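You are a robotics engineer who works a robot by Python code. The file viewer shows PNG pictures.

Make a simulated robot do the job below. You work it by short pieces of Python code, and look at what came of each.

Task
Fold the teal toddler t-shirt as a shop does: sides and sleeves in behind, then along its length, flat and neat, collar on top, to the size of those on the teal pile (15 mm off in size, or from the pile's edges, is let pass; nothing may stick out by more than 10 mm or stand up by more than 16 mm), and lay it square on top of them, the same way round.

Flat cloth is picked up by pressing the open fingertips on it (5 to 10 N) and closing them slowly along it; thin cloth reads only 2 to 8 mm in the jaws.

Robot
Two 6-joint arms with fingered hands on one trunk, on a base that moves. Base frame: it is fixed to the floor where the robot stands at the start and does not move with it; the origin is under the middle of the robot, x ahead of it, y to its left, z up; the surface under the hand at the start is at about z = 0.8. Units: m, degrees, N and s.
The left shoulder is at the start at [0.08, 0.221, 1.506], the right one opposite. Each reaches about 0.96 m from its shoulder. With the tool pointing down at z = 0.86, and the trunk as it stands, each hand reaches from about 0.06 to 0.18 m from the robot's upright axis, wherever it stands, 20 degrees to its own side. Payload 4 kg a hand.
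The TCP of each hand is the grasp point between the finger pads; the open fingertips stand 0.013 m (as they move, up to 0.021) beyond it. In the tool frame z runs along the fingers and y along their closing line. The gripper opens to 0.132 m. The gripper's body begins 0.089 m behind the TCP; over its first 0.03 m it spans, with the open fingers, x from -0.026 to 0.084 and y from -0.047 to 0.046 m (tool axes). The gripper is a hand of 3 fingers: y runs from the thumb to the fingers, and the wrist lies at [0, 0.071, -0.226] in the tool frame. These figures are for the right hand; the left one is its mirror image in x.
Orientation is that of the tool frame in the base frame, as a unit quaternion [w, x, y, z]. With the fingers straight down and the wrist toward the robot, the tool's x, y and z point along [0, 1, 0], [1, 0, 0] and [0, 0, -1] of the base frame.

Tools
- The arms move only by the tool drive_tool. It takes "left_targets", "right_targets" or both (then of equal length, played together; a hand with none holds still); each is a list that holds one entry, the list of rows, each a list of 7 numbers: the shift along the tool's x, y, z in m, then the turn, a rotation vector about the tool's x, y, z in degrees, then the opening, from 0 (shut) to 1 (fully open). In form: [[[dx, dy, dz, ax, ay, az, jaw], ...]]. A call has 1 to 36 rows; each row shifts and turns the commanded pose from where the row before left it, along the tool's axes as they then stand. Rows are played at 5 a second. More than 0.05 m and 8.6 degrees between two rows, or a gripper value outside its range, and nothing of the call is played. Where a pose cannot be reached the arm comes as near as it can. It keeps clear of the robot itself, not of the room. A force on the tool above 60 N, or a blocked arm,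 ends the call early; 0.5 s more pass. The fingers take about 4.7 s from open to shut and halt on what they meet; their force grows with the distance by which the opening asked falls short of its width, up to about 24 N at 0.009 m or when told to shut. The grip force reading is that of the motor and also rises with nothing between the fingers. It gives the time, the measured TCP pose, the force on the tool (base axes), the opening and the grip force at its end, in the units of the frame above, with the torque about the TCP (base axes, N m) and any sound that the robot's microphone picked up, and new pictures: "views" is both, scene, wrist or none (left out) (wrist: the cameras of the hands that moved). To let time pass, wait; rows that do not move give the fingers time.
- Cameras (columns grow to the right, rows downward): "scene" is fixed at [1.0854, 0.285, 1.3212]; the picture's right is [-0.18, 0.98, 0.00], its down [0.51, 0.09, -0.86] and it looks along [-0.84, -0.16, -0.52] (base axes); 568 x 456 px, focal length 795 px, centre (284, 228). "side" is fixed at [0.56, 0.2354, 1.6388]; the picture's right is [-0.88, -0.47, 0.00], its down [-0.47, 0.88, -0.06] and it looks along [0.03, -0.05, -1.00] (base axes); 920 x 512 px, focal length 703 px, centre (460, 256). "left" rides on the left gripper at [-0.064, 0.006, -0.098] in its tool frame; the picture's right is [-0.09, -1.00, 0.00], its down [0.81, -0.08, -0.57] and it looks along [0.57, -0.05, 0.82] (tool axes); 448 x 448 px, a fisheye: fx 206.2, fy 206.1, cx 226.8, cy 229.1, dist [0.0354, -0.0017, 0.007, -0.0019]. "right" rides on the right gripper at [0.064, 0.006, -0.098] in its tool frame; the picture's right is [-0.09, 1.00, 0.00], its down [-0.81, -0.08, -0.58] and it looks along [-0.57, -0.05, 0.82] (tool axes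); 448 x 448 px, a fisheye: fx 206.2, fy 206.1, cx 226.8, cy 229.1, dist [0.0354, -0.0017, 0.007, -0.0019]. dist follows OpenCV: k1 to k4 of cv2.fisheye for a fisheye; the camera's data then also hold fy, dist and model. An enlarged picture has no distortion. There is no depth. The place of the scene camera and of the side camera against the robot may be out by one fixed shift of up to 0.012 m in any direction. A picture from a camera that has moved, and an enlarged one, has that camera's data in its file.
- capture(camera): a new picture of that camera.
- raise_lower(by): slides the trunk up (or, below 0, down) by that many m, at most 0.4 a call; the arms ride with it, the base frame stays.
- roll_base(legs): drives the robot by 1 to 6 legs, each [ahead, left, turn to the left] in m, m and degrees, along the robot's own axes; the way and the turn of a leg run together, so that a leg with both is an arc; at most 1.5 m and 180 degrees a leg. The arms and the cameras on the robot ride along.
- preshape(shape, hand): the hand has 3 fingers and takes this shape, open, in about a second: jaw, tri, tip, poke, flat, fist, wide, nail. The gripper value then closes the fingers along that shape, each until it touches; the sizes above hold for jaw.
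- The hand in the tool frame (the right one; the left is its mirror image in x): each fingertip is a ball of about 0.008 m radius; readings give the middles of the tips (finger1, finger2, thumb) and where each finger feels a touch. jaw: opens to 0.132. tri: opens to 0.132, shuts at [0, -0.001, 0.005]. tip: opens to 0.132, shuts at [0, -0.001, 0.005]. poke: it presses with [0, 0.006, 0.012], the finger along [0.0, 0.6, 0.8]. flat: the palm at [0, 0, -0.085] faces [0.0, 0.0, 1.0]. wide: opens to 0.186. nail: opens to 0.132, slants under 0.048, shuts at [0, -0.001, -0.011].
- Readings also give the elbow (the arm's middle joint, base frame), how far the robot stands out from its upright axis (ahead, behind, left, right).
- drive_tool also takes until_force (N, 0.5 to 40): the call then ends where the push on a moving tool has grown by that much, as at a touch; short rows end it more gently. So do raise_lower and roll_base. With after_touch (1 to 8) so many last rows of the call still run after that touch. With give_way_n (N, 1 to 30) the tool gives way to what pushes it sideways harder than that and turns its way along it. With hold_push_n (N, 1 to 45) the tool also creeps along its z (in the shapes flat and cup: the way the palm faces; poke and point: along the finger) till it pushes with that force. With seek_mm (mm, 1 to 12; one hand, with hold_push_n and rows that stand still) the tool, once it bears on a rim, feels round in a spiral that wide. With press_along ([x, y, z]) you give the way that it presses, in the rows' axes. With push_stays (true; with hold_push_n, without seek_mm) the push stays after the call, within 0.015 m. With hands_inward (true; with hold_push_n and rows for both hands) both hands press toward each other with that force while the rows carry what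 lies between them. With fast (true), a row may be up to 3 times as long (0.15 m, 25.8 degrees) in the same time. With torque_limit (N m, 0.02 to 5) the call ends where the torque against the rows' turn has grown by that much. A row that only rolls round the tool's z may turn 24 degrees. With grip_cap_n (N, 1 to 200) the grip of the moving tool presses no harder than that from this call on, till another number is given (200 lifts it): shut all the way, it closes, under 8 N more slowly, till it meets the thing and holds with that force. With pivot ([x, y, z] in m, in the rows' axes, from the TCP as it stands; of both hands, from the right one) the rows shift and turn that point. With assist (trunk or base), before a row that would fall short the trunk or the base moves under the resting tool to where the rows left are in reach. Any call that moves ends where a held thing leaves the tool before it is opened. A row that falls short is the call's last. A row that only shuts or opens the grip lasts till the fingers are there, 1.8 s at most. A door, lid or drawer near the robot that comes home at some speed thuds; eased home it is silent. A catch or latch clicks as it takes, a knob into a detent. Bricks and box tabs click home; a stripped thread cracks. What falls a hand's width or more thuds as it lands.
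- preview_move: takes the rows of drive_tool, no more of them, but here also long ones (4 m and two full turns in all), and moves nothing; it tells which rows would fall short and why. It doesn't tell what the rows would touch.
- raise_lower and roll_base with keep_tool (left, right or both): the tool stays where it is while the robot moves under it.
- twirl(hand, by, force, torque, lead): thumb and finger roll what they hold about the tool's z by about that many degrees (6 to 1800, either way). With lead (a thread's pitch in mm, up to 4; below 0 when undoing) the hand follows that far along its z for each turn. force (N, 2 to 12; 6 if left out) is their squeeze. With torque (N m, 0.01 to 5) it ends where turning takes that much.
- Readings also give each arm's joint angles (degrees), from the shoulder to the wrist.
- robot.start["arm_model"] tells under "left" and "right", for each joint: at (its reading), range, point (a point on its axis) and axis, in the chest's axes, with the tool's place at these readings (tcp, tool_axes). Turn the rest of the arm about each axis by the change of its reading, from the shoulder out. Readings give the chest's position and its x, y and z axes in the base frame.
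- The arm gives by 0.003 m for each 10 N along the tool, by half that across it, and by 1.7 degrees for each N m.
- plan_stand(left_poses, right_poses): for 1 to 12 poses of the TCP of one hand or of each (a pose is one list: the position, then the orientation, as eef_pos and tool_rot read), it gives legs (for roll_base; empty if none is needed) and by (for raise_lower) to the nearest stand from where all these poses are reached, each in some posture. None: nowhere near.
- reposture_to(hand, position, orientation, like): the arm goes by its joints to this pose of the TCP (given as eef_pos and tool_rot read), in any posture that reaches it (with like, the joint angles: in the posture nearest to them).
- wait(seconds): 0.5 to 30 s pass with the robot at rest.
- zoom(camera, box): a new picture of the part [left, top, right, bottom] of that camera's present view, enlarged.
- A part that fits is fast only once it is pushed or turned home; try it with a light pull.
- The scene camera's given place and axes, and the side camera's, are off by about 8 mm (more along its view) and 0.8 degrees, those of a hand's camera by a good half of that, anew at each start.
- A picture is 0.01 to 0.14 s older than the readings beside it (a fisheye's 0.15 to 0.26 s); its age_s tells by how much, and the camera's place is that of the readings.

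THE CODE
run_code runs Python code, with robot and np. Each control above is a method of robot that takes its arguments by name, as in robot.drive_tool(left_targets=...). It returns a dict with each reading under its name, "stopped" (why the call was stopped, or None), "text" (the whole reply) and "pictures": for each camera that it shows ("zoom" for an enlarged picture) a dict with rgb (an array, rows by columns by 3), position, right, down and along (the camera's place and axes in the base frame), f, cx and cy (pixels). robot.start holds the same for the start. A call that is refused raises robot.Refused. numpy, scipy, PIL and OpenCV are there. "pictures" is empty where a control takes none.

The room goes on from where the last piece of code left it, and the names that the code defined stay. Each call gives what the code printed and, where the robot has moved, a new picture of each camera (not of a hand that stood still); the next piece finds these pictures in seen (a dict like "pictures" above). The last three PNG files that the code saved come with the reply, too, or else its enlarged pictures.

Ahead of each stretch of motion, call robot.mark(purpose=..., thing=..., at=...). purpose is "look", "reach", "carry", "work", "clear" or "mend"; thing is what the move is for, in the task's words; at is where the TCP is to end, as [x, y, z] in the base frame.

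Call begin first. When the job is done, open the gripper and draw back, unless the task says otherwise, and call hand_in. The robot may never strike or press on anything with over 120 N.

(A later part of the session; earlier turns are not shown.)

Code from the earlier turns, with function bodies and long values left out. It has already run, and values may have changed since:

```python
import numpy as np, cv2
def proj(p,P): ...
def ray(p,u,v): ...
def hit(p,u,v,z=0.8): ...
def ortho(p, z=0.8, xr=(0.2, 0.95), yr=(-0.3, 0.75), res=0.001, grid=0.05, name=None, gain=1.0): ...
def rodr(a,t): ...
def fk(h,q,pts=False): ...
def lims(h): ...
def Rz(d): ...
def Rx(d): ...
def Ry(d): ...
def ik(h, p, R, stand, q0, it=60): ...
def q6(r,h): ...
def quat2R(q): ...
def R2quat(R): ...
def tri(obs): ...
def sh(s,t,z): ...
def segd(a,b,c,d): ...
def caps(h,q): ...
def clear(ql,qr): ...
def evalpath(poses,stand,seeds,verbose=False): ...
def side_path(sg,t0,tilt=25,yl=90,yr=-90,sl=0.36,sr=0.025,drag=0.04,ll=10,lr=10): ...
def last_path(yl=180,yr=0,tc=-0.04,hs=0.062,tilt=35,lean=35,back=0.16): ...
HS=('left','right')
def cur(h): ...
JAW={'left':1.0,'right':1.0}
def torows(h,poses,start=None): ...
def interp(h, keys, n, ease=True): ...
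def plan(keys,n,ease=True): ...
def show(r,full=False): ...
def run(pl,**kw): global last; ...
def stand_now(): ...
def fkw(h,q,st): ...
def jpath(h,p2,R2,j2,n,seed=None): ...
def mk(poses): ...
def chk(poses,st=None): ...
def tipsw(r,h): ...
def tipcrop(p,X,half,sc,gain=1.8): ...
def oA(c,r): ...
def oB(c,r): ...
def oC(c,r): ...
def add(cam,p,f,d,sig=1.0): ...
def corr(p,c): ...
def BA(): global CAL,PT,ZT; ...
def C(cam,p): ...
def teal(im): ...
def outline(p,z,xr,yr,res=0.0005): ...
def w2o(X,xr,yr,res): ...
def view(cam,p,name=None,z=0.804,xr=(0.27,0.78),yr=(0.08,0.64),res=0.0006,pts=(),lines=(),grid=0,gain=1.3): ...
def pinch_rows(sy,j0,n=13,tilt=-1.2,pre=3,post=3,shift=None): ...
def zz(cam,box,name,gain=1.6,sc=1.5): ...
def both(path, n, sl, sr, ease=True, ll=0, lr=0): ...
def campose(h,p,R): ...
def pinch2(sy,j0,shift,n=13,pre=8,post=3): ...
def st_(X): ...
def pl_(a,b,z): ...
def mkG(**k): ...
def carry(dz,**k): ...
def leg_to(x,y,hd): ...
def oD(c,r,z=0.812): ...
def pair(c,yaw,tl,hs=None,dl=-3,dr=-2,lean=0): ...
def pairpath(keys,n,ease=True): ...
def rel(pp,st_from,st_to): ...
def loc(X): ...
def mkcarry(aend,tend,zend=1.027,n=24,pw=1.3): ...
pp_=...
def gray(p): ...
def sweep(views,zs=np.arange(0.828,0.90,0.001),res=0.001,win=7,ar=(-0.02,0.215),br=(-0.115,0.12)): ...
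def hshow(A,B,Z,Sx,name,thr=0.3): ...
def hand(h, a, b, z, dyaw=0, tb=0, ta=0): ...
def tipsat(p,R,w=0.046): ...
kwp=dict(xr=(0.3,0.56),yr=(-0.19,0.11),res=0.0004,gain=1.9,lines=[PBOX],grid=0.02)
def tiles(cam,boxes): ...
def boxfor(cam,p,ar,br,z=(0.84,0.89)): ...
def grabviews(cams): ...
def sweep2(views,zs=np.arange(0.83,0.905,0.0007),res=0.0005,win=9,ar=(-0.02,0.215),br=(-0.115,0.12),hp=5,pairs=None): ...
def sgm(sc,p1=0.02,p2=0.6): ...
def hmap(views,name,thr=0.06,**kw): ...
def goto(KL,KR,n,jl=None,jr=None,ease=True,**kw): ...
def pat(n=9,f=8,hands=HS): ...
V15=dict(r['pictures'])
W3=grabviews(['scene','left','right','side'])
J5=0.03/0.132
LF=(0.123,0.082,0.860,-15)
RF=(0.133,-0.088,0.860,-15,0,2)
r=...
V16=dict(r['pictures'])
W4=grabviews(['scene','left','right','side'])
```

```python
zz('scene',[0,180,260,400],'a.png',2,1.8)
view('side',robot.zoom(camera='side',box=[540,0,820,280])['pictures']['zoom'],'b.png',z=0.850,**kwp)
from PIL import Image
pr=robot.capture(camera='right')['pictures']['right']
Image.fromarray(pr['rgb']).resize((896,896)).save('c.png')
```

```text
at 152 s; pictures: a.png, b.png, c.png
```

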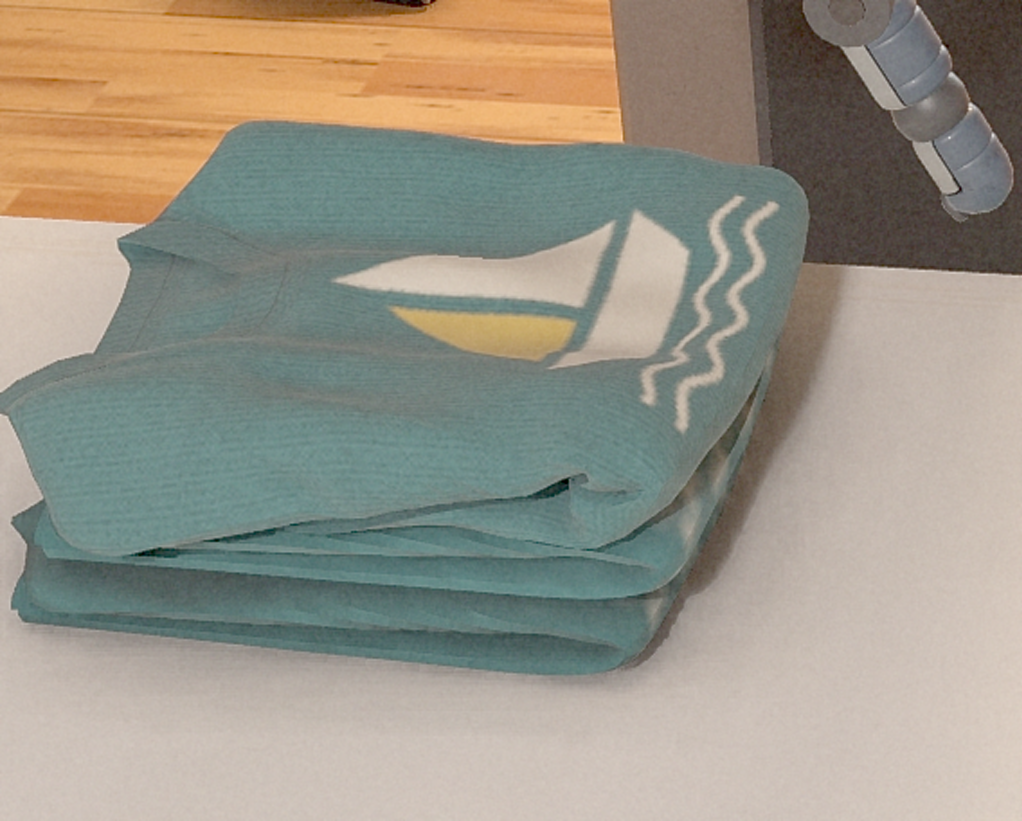

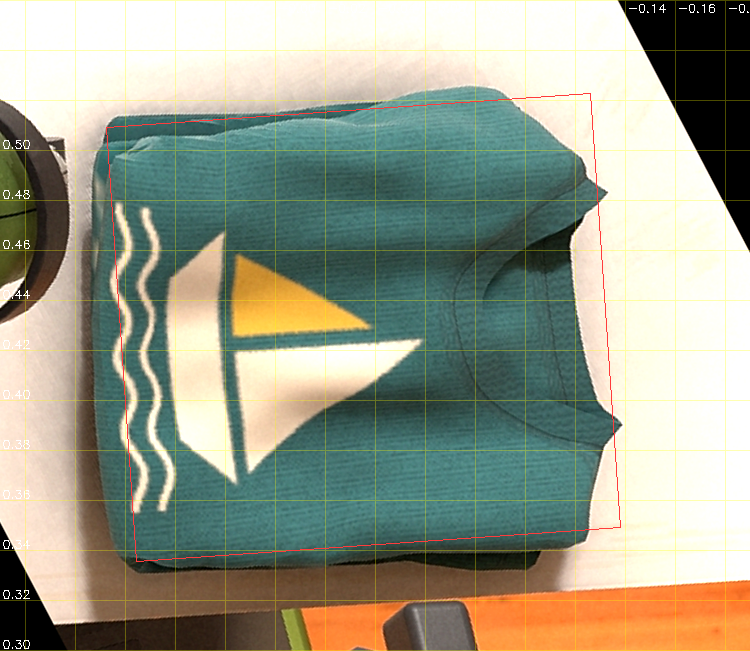

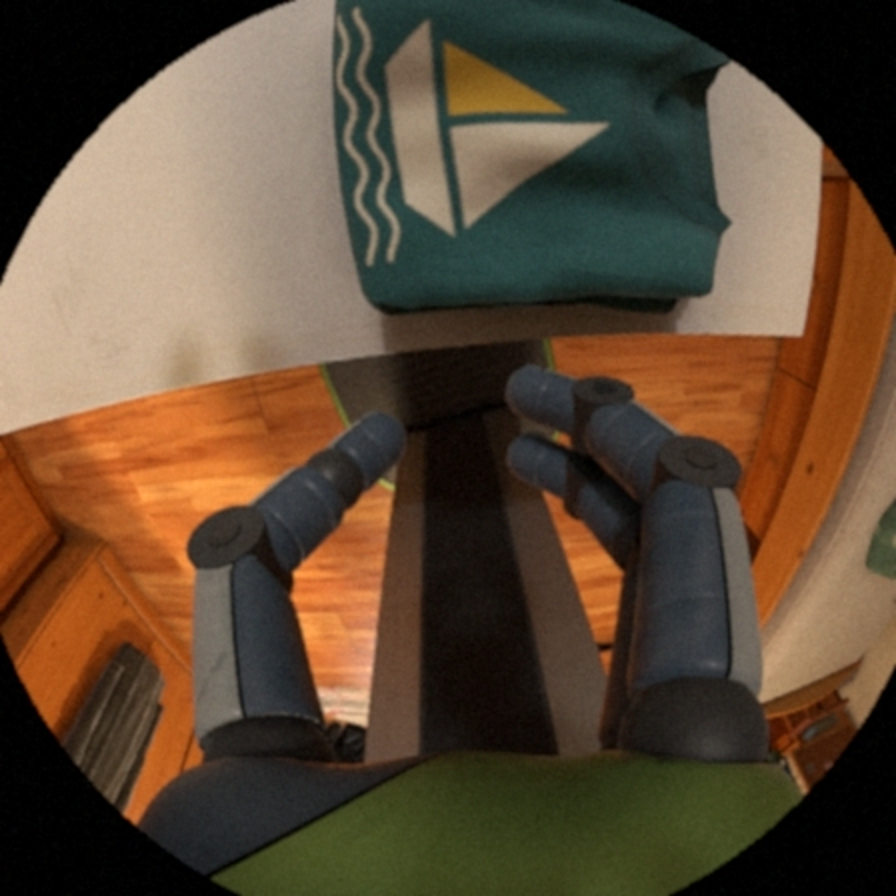

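```python
print(JAW)
def ballpose(h,a,b,z,dyaw,tb,ta=0,w=0.03):
    # pose such that mean of thumb and inner finger ball centres is at (a,b,z)
    p,R=hand(h,a,b,z,dyaw,tb,ta)
    T=np.array(tipsat(p,R,w)); s=1 if h=='right' else -1
    inner=T[0] if s*T[0][1]>s*T[1][1] else T[1]
    m=(inner+T[2])/2
    return hand(h,2*a-m[0],2*b-m[1],2*z-m[2],dyaw,tb,ta)
np.set_printoptions(precision=4,suppress=True)
for tb in (0,10,15,20):
    P=ballpose('right',0.128,-0.118,0.845,-15,tb,2)
    print('R',tb,np.array(tipsat(*P,0.03)).tolist())
    P2=ballpose('right',0.128,-0.092,0.851,-15,tb,2)
    mid=hand('right',0.10,-0.125,0.90,-10,tb*0.7,2)
    po={'right':interp('right',[mid+(JAW['right'],),P+(JAW['right'],),P2+(JAW['right'],)],16,True)}
    print(robot.preview_move(**mk(po))['text'][:400])
for tb in (0,-10):
    P=ballpose('left',0.128,0.118,0.845,-15,tb,0)
    print('L',tb,np.round(tipsat(*P,0.03),4).tolist())
    P2=ballpose('left',0.128,0.090,0.851,-15,tb,0)
    mid=hand('left',0.07,0.125,0.91,-10,tb*0.7,0)
    po={'left':interp('left',[mid+(JAW['left'],),P+(JAW['left'],),P2+(JAW['left'],)],16,True)}
    print(robot.preview_move(**mk(po))['text'][:400])
```

```text
{'left': 0.22727272727272727, 'right': 0.22727272727272727}
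R 0 [[0.1518, -0.1182, 0.8453], [0.1456, -0.1413, 0.8451], [0.1042, -0.1178, 0.8447]]
right max step 0.017 m 2.2 deg min z 0.849
every row is in reach
right fingertips at the last pose, as now bent (base frame): [[0.342, -0.097, 0.852], [0.318, -0.093, 0.851], [0.339, -0.049, 0.851]]
R 10 [[0.1518, -0.1182, 0.8453], [0.1456, -0.141, 0.8411], [0.1042, -0.1178, 0.8447]]
right max step 0.018 m 2.2 deg min z 0.848
every row is in reach
right fingertips at the last pose, as now bent (base frame): [[0.341, -0.097, 0.852], [0.319, -0.093, 0.847], [0.339, -0.049, 0.851]]
R 15 [[0.1518, -0.1182, 0.8453], [0.1456, -0.1406, 0.8391], [0.1042, -0.1178, 0.8447]]
right max step 0.018 m 2.5 deg min z 0.848
every row is in reach
right fingertips at the last pose, as now bent (base frame): [[0.342, -0.097, 0.852], [0.319, -0.093, 0.845], [0.339, -0.049, 0.851]]
R 20 [[0.1518, -0.1182, 0.8452], [0.1456, -0.14, 0.8371], [0.1042, -0.1177, 0.8447]]
right max step 0.018 m 3.0 deg min z 0.847
every row is in reach
right fingertips at the last pose, as now bent (base frame): [[0.341, -0.097, 0.852], [0.32, -0.092, 0.842], [0.339, -0.049, 0.851]]
L 0 [[0.1042, 0.1182, 0.8445], [0.1104, 0.1413, 0.8445], [0.1518, 0.1178, 0.8455]]
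left max step 0.038 m 2.1 deg min z 0.850
every row is in reach
left fingertips at the last pose, as now bent (base frame): [[0.542, -0.041, 0.85], [0.519, -0.037, 0.849], [0.521, -0.085, 0.851]]
L -10 [[0.1042, 0.1181, 0.8445], [0.1104, 0.1409, 0.8404], [0.1518, 0.1179, 0.8455]]
left max step 0.038 m 2.6 deg min z 0.848
every row is in reach
left fingertips at the last pose, as now bent (base frame): [[0.542, -0.041, 0.845], [0.519, -0.037, 0.849], [0.522, -0.085, 0.851]]
at 152 s; pictures: scene, side
```

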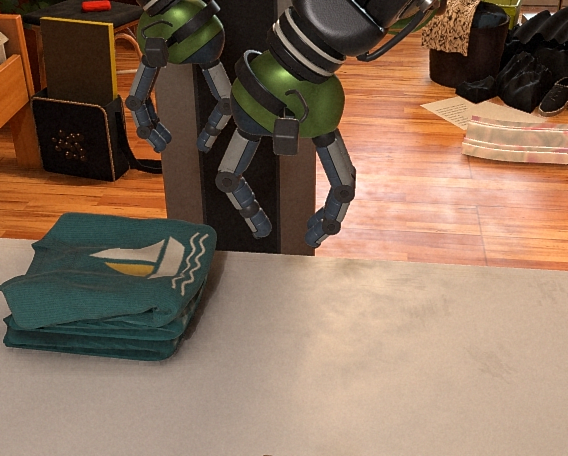

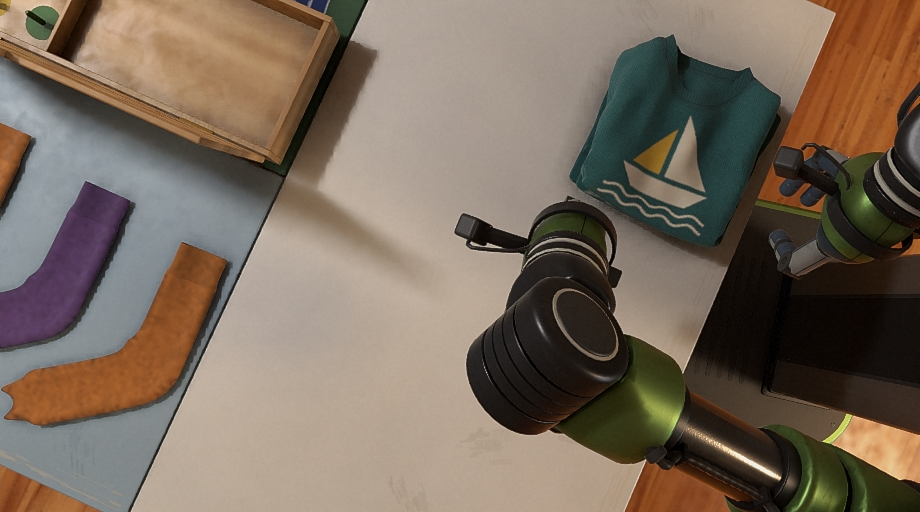

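```python
TR,TL=18,-5
RA=ballpose('right',0.127,-0.118,0.8455,-15,TR,2); LA=ballpose('left',0.126,0.116,0.8455,-15,TL,0)
robot.mark(purpose='mend',thing='teal toddler t-shirt: corner of the hem that sticks out',at=[float(v) for v in RA[0]])
r=goto([hand('left',0.06,0.122,0.915,-9,TL*0.6,0),LA],[hand('right',0.095,-0.120,0.90,-9,TR*0.65,2),RA],13,views='both')
show(r)
print([pp_(t) for t in tipsw(r,'left')],[pp_(t) for t in tipsw(r,'right')])
zz('scene',[0,200,200,400],'a.png',2,1.8)
zz('right',[110,60,340,290],'b.png',1.8,1.8)
zz('left',[110,60,340,290],'c.png',1.8,1.8)
```

```text
left max step 0.033 m 1.9 deg min z 0.850
right max step 0.015 m 2.3 deg min z 0.848
t 154.9 stopped None
left [0.5522, -0.0575, 0.849] F [0.3, 0.6, 0.7] w 0.0288 g 0.0 q [-40.0, 35.8, 0.0, 39.6, 43.0, -73.6, 93.5] tips [[-0.0124, 0.0232, 0.0047], [0.0122, 0.0231, 0.0061], [-0.0003, -0.0243, 0.0044]]
right [0.3078, -0.0737, 0.8482] F [-0.1, 0.1, -1.5] w 0.0302 g 0.0 q [-22.6, -49.1, 0.0, 120.7, 30.8, -31.8, 111.8] tips [[0.0121, 0.0227, 0.0043], [-0.0117, 0.0227, 0.0053], [0.0005, -0.0241, 0.0037]]
base [0.048, 0.0194, 15.1] chest [0.048, 0.0198, 1.4781]
[array([0.1086, 0.1387, 0.8428]), array([0.1022, 0.1149, 0.8435]), array([0.1513, 0.1146, 0.845 ])] [array([ 0.1521, -0.1173,  0.8467]), array([ 0.1459, -0.1388,  0.8385]), array([ 0.1039, -0.116 ,  0.8459])]
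at 155 s; pictures: scene, right, left, side, a.png, b.png, c.png
```

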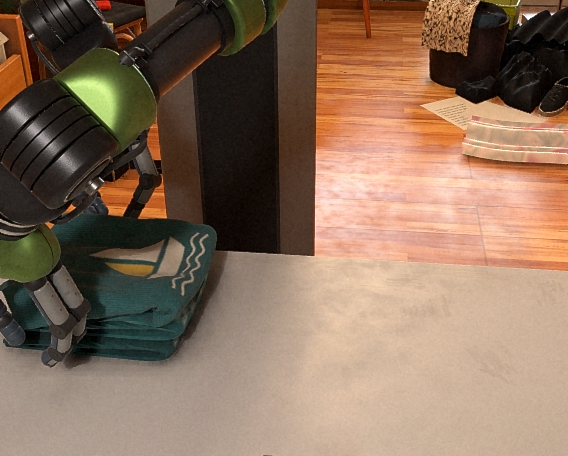

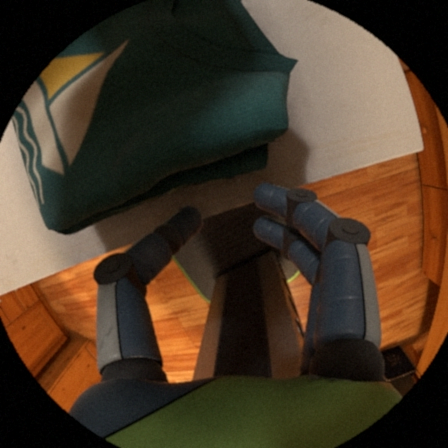

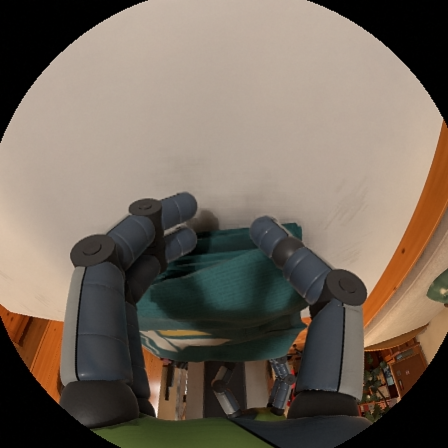

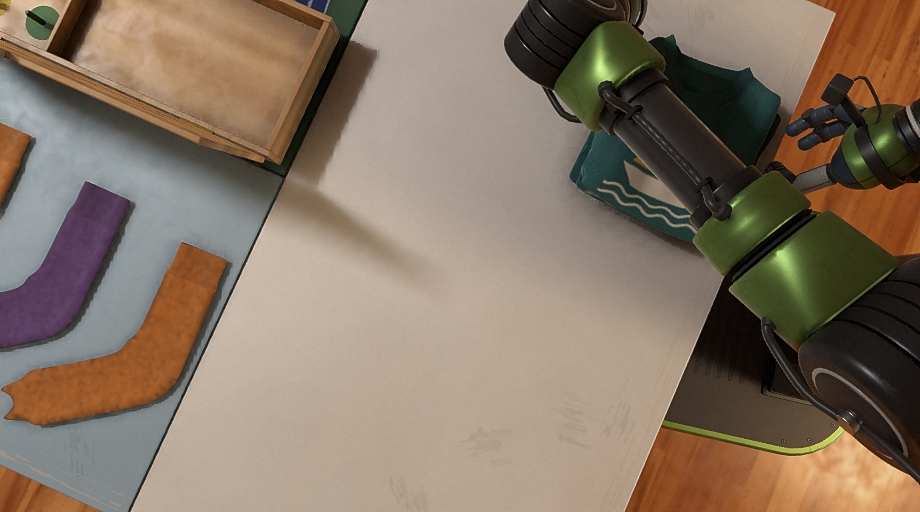

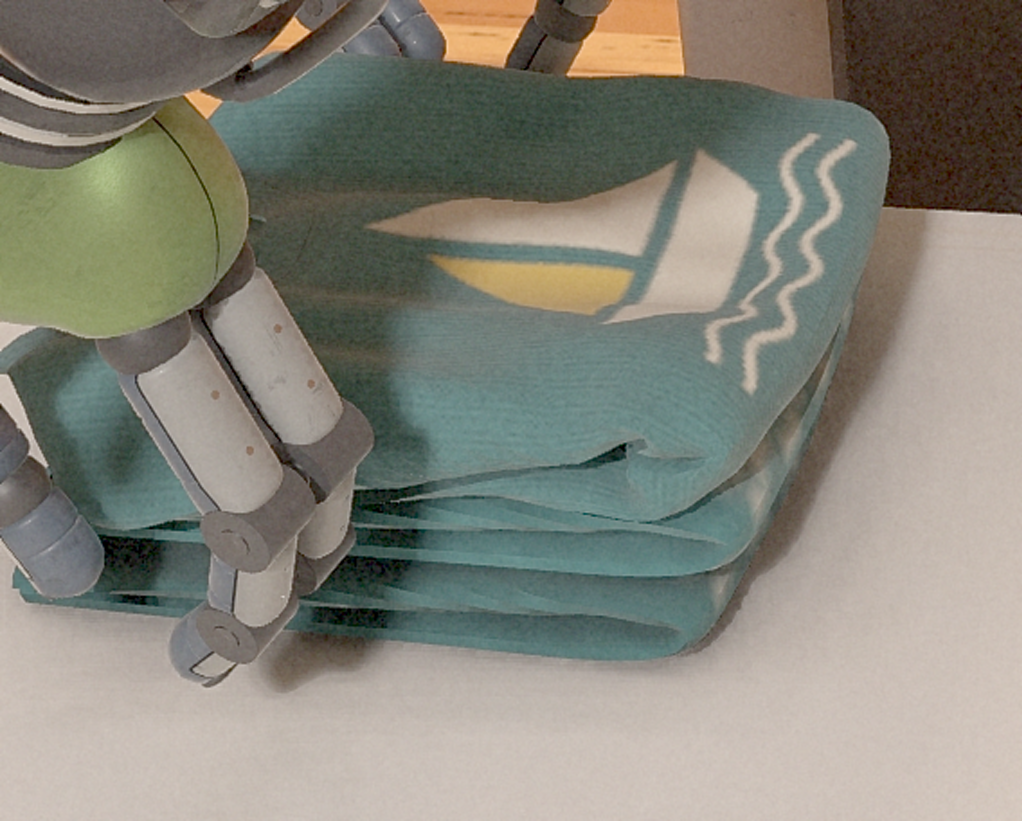

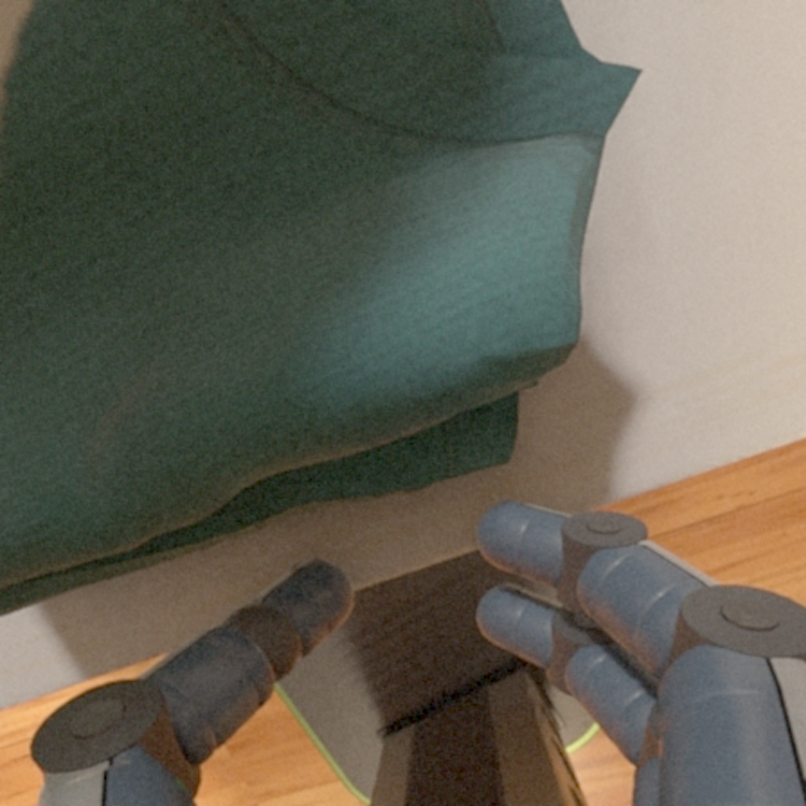

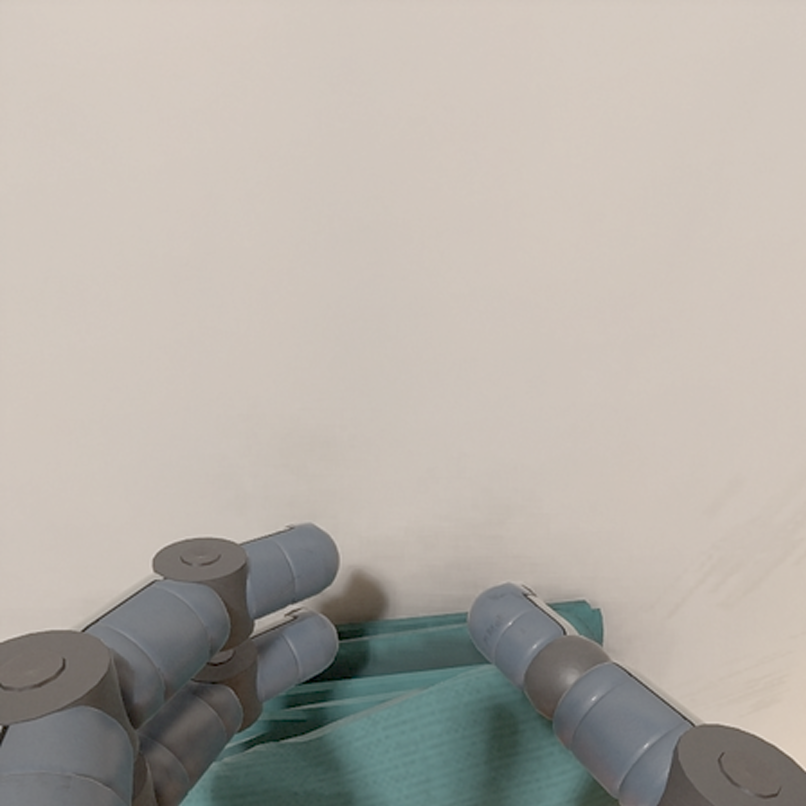

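```python
ZR=robot.zoom(camera='right',box=[215,110,315,210])['pictures']['zoom']
ZS=robot.zoom(camera='side',box=[745,80,815,150])['pictures']['zoom']
def gam(p,g,name):
    im=(255*(p['rgb']/255.)**(1/g)).astype(np.uint8); im=cv2.resize(im,None,fx=2,fy=2,interpolation=cv2.INTER_CUBIC); Image.fromarray(im).save(name); print(im.shape)
gam(ZR,2.2,'a.png'); gam(ZS,2.2,'b.png')
```

```text
(896, 896, 3)
(1024, 1840, 3)
at 155 s; pictures: a.png, b.png
```

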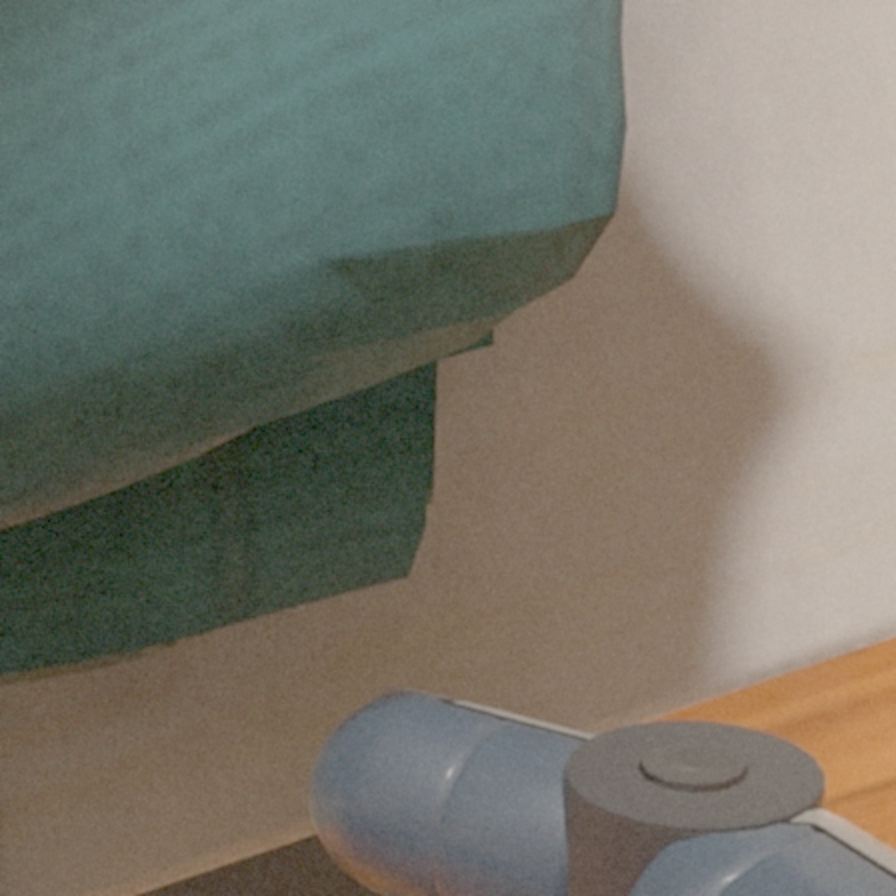

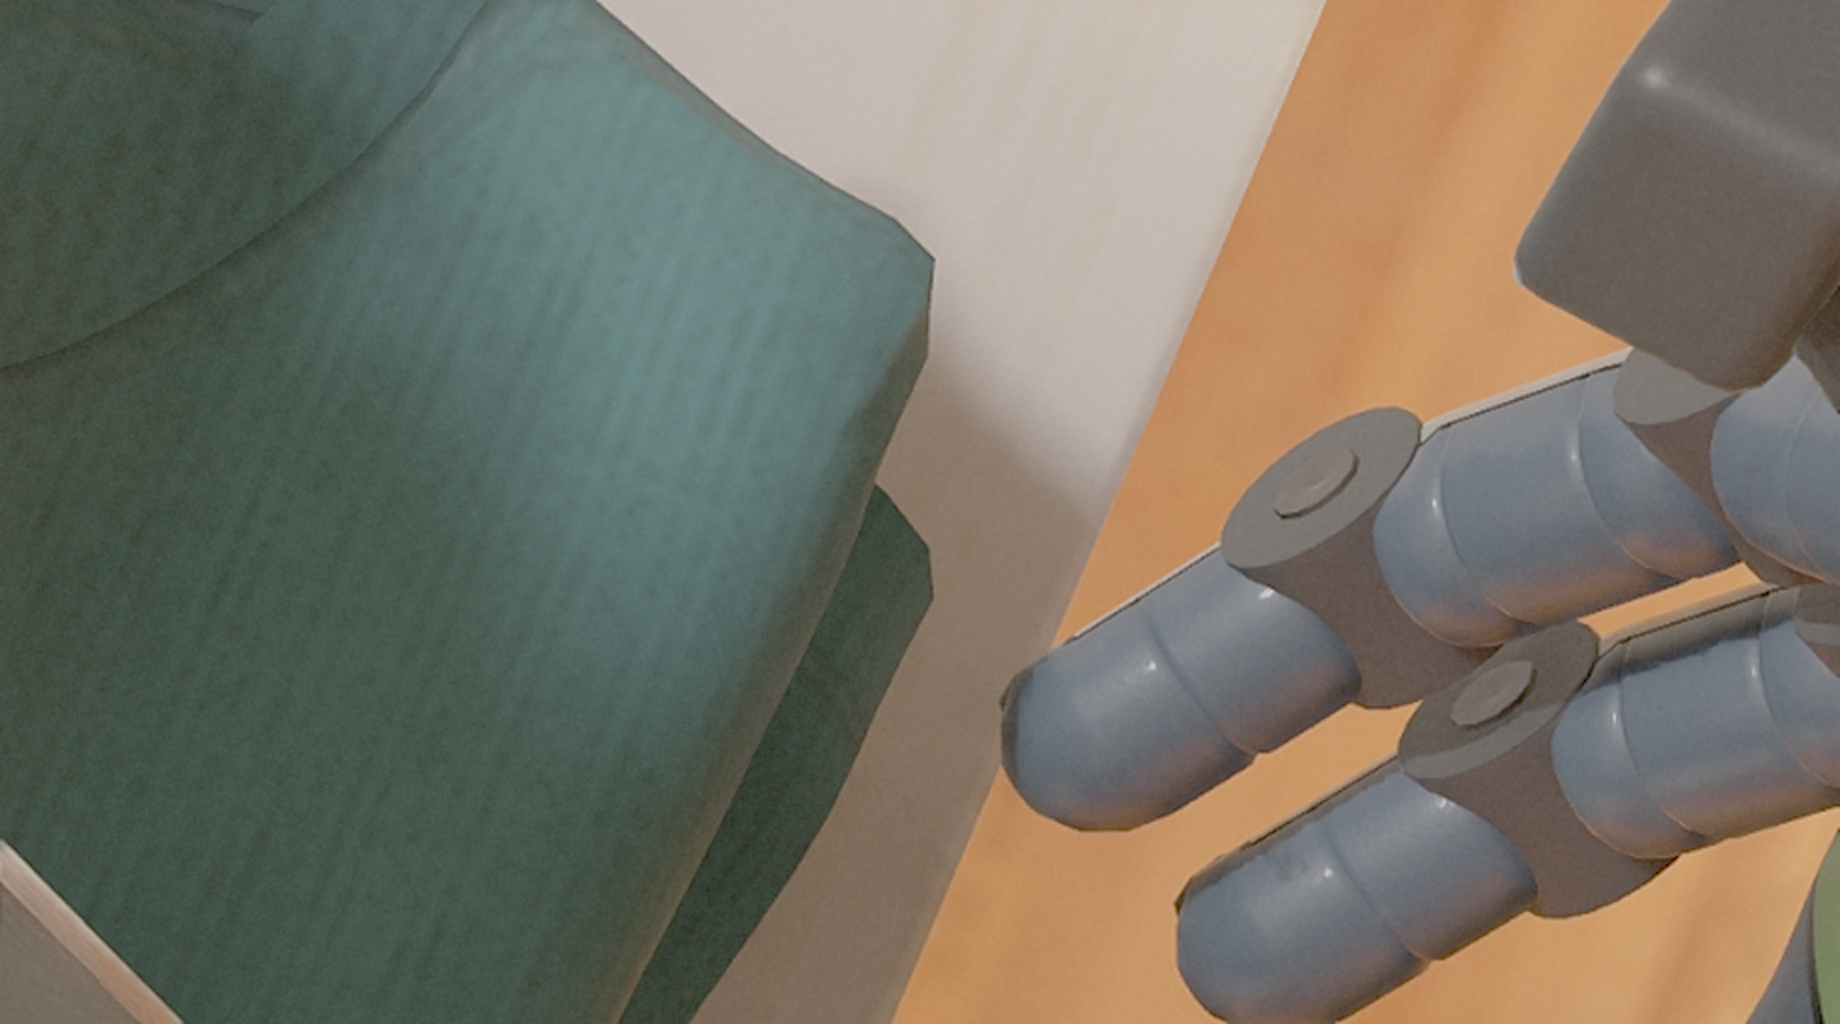

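```python
cr,cs=C('right',ZR),C('side',ZS)
for nm,(a_,b_) in dict(hem=((410,576),(932,598)),hem2=((430,497),(928,548)),top=((612,216),(935,260)),top2=((576,275),(927,355)),ball=((413,793),(1100,738))).items():
    X,e=tri([(cr,a_[0]/2,a_[1]/2),(cs,b_[0]/2,b_[1]/2)]); print(nm,pp_(X),np.round(e,4))
print(pp_(cr['position']),pp_(cs['position']))
for z in (0.84,0.845,0.85): print(z,pp_(hit(cr,205,288,z)),pp_(hit(cs,466,299,z)))
```

```text
hem [ 0.1571 -0.1026  0.8456] [0.0001 0.0001]
hem2 [ 0.1587 -0.0983  0.8518] [0.001 0.001]
top [ 0.1717 -0.0864  0.867 ] [0.0003 0.0003]
top2 [ 0.1683 -0.0892  0.8631] [0.0016 0.0016]
ball [ 0.1526 -0.1186  0.8446] [0.0004 0.0004]
[ 0.1453 -0.0965  0.965 ] [-0.1663  0.1467  1.6267]
0.84 [ 0.1578 -0.1027  0.84  ] [ 0.1593 -0.1044  0.84  ]
0.845 [ 0.1573 -0.1025  0.845 ] [ 0.1573 -0.1029  0.845 ]
0.85 [ 0.1568 -0.1022  0.85  ] [ 0.1552 -0.1013  0.85  ]
at 155 s; pictures: none, as the robot has not moved
```

```python
R1=ballpose('right',0.124,-0.099,0.845,-15,TR,2); R2=ballpose('right',0.124,-0.0935,0.848,-15,TR,2)
L1=ballpose('left',0.125,0.099,0.8465,-15,TL,0); L2=ballpose('left',0.125,0.0935,0.8495,-15,TL,0)
robot.mark(purpose='mend',thing='teal toddler t-shirt: push the corner of the hem in',at=[float(v) for v in R2[0]])
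r=goto([L1,L2],[R1,R2],8,ease=False,until_force=4,views='both')
show(r)
print([pp_(t) for t in tipsw(r,'left')],[pp_(t) for t in tipsw(r,'right')])
zz('scene',[0,200,200,400],'a.png',2,1.8)
ZR=zz('right',[110,60,340,290],'b.png',1.8,2)
ZS=zz('side',[725,70,815,170],'c.png',2,1)
```

```text
left max step 0.005 m 0.1 deg min z 0.849
right max step 0.006 m 0.0 deg min z 0.847
t 157.1 stopped None
left [0.5315, -0.0583, 0.8526] F [0.7, 0.8, 0.5] w 0.0288 g 0.1 q [-40.9, 30.3, 0.0, 49.6, 42.5, -76.1, 97.6] tips [[-0.0124, 0.0232, 0.0047], [0.0122, 0.0231, 0.0061], [-0.0003, -0.0243, 0.0044]]
right [0.3301, -0.0673, 0.8501] F [-0.9, -0.8, -1.3] w 0.0297 g 0.1 q [-16.2, -46.0, 0.0, 120.4, 34.2, -37.5, 105.4] tips [[0.0121, 0.0227, 0.0043], [-0.0117, 0.0227, 0.0053], [0.0005, -0.0241, 0.0037]]
base [0.048, 0.0194, 15.1] chest [0.048, 0.0197, 1.4781]
[array([0.1079, 0.1178, 0.8463]), array([0.1017, 0.094 , 0.847 ]), array([0.1507, 0.094 , 0.8488])] [array([ 0.1472, -0.0946,  0.8486]), array([ 0.1411, -0.1161,  0.8404]), array([ 0.099 , -0.0933,  0.8478])]
at 157 s; pictures: scene, right, left, side, a.png, b.png, c.png
```

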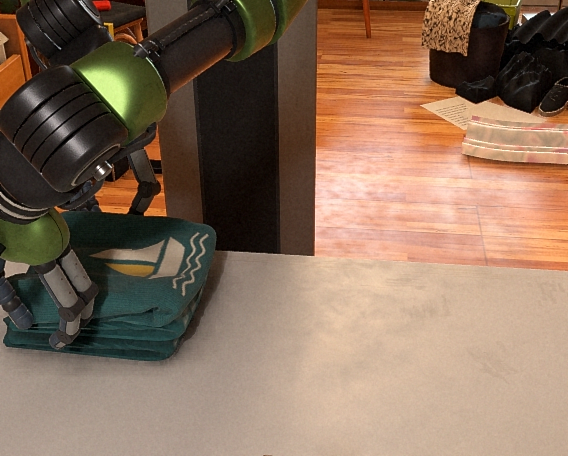

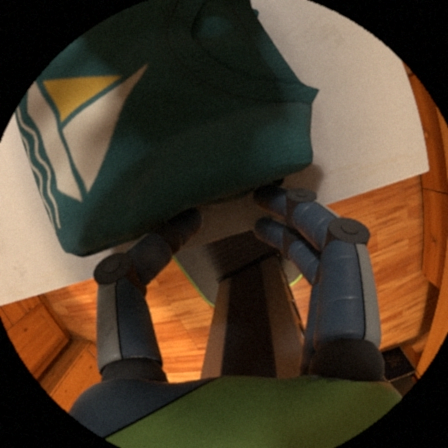

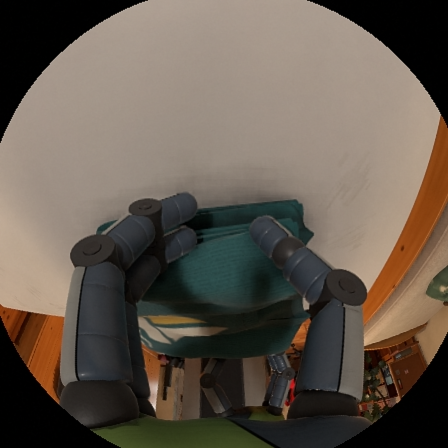

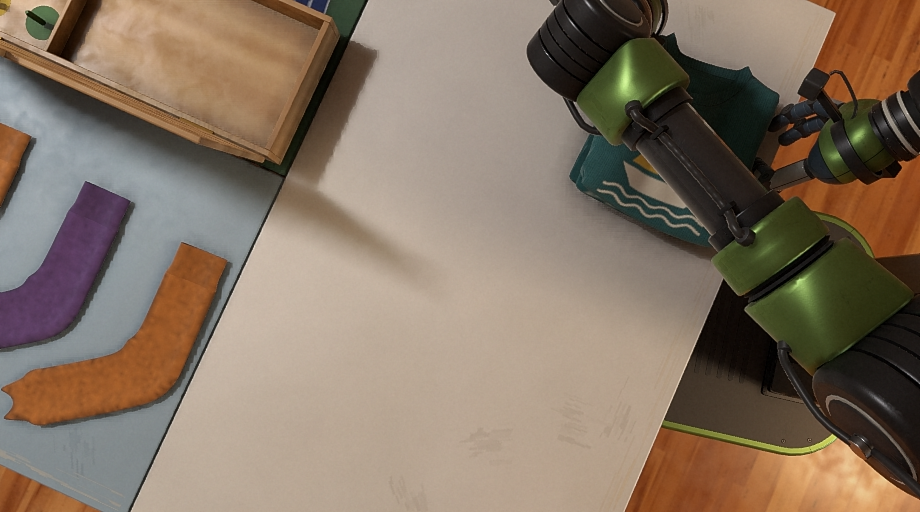

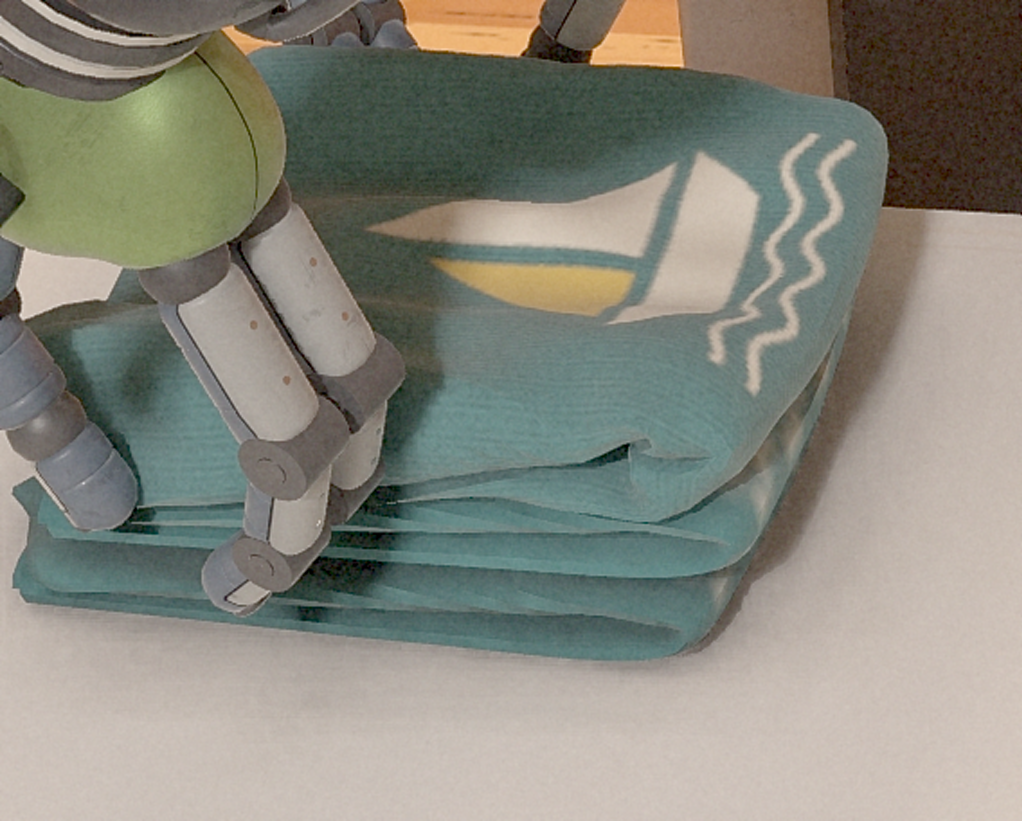

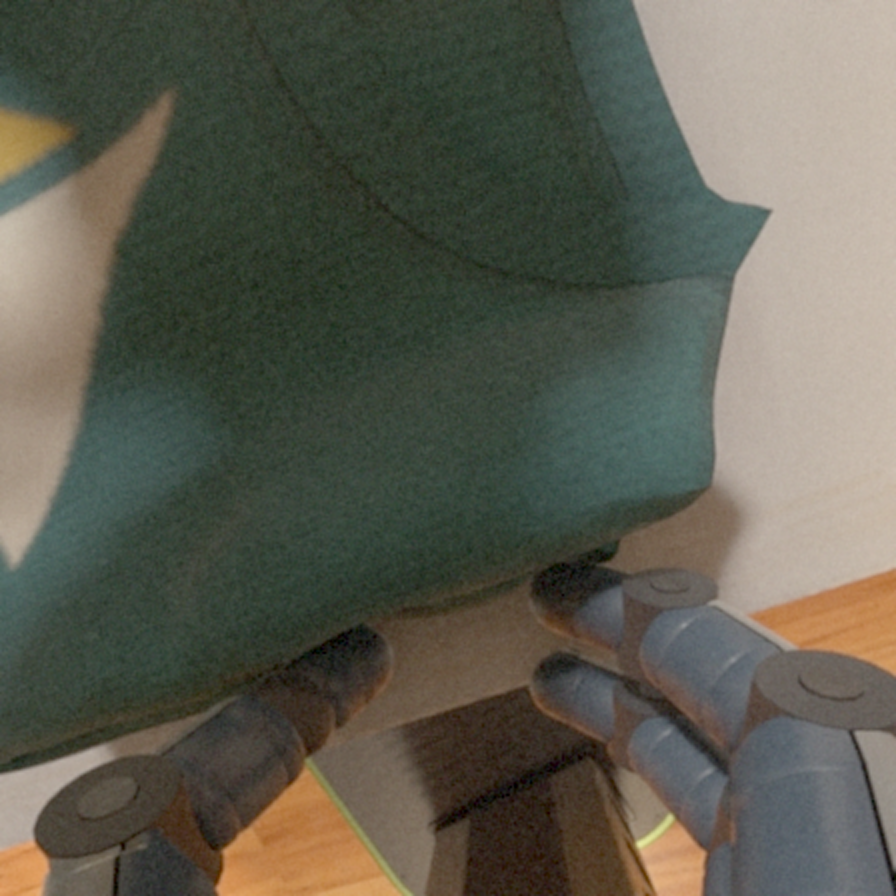

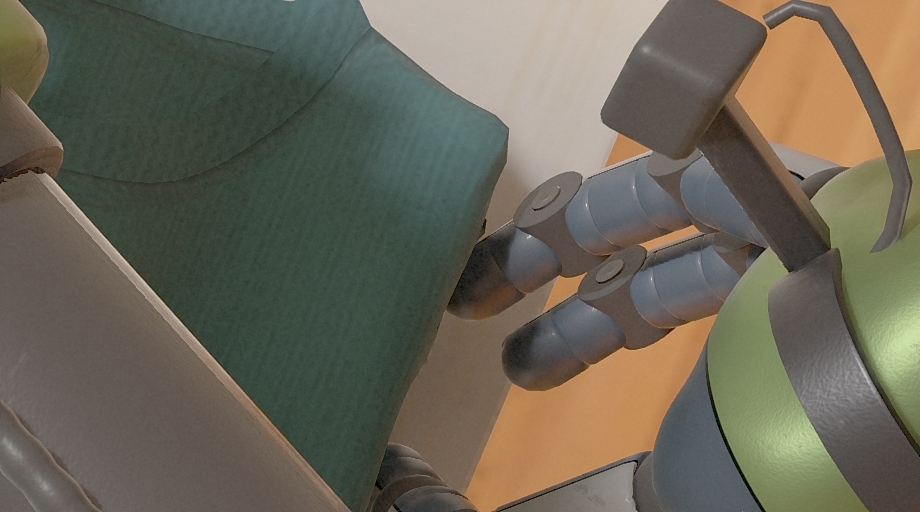

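```python
R3=ballpose('right',0.124,-0.090,0.8495,-15,TR,2); L3=ballpose('left',0.125,0.0905,0.8515,-15,TL,0)
robot.mark(purpose='mend',thing='teal toddler t-shirt: push the corner of the hem in',at=[float(v) for v in R3[0]])
r=goto([L3],[R3],3,ease=False,until_force=4)
show(r)
print([pp_(t) for t in tipsw(r,'left')],[pp_(t) for t in tipsw(r,'right')])
R4=ballpose('right',0.124,-0.114,0.852,-15,TR,2); L4=ballpose('left',0.125,0.112,0.854,-15,TL,0)
robot.mark(purpose='clear',thing='teal toddler t-shirt',at=[float(v) for v in R4[0]])
r=goto([L4],[R4],6,views='both')
show(r)
zz('scene',[0,200,240,400],'a.png',2,1.8)
ZR=zz('right',[110,60,340,290],'b.png',1.8,2)
ZS=zz('side',[725,70,815,170],'c.png',2,1)
```

```text
left max step 0.002 m 0.1 deg min z 0.854
right max step 0.002 m 0.1 deg min z 0.851
t 158.4 stopped None
left [0.5281, -0.0585, 0.8565] F [0.7, 0.4, 0.1] w 0.0288 g 0.0 q [-41.1, 29.4, 0.0, 51.8, 42.2, -76.9, 98.5] tips [[-0.0124, 0.0232, 0.0047], [0.0122, 0.0231, 0.0061], [-0.0003, -0.0243, 0.0044]]
right [0.3345, -0.0673, 0.8528] F [-0.4, -0.8, -1.2] w 0.0302 g 0.0 q [-14.7, -45.7, 0.0, 120.7, 35.1, -38.4, 103.7] tips [[0.0127, 0.0222, 0.0051], [-0.0117, 0.0227, 0.0053], [0.0005, -0.0241, 0.0037]]
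base [0.048, 0.0194, 15.1] chest [0.048, 0.0197, 1.4781]
[array([0.1079, 0.1144, 0.8502]), array([0.1016, 0.0906, 0.8509]), array([0.1506, 0.0907, 0.8527])] [array([ 0.1473, -0.0893,  0.8508]), array([ 0.1414, -0.1117,  0.843 ]), array([ 0.0994, -0.0889,  0.8507])]
left max step 0.004 m 0.0 deg min z 0.857
right max step 0.005 m 0.1 deg min z 0.853
t 160.3 stopped None
left [0.5482, -0.0559, 0.8576] F [0.0, 0.6, 0.7] w 0.0288 g 0.0 q [-39.9, 33.5, 0.0, 45.1, 42.7, -75.8, 95.9] tips [[-0.0124, 0.0232, 0.0047], [0.0122, 0.0231, 0.0061], [-0.0003, -0.0243, 0.0044]]
right [0.3111, -0.0692, 0.8537] F [0.0, -0.6, -1.4] w 0.0294 g 0.0 q [-24.4, -48.6, 0.0, 121.7, 27.8, -32.7, 115.6] tips [[0.0119, 0.0234, 0.0063], [-0.0117, 0.0227, 0.0053], [0.0005, -0.0241, 0.0037]]
base [0.048, 0.0194, 15.1] chest [0.0482, 0.0196, 1.4781]
at 160 s; pictures: scene, right, left, side, a.png, b.png, c.png
```

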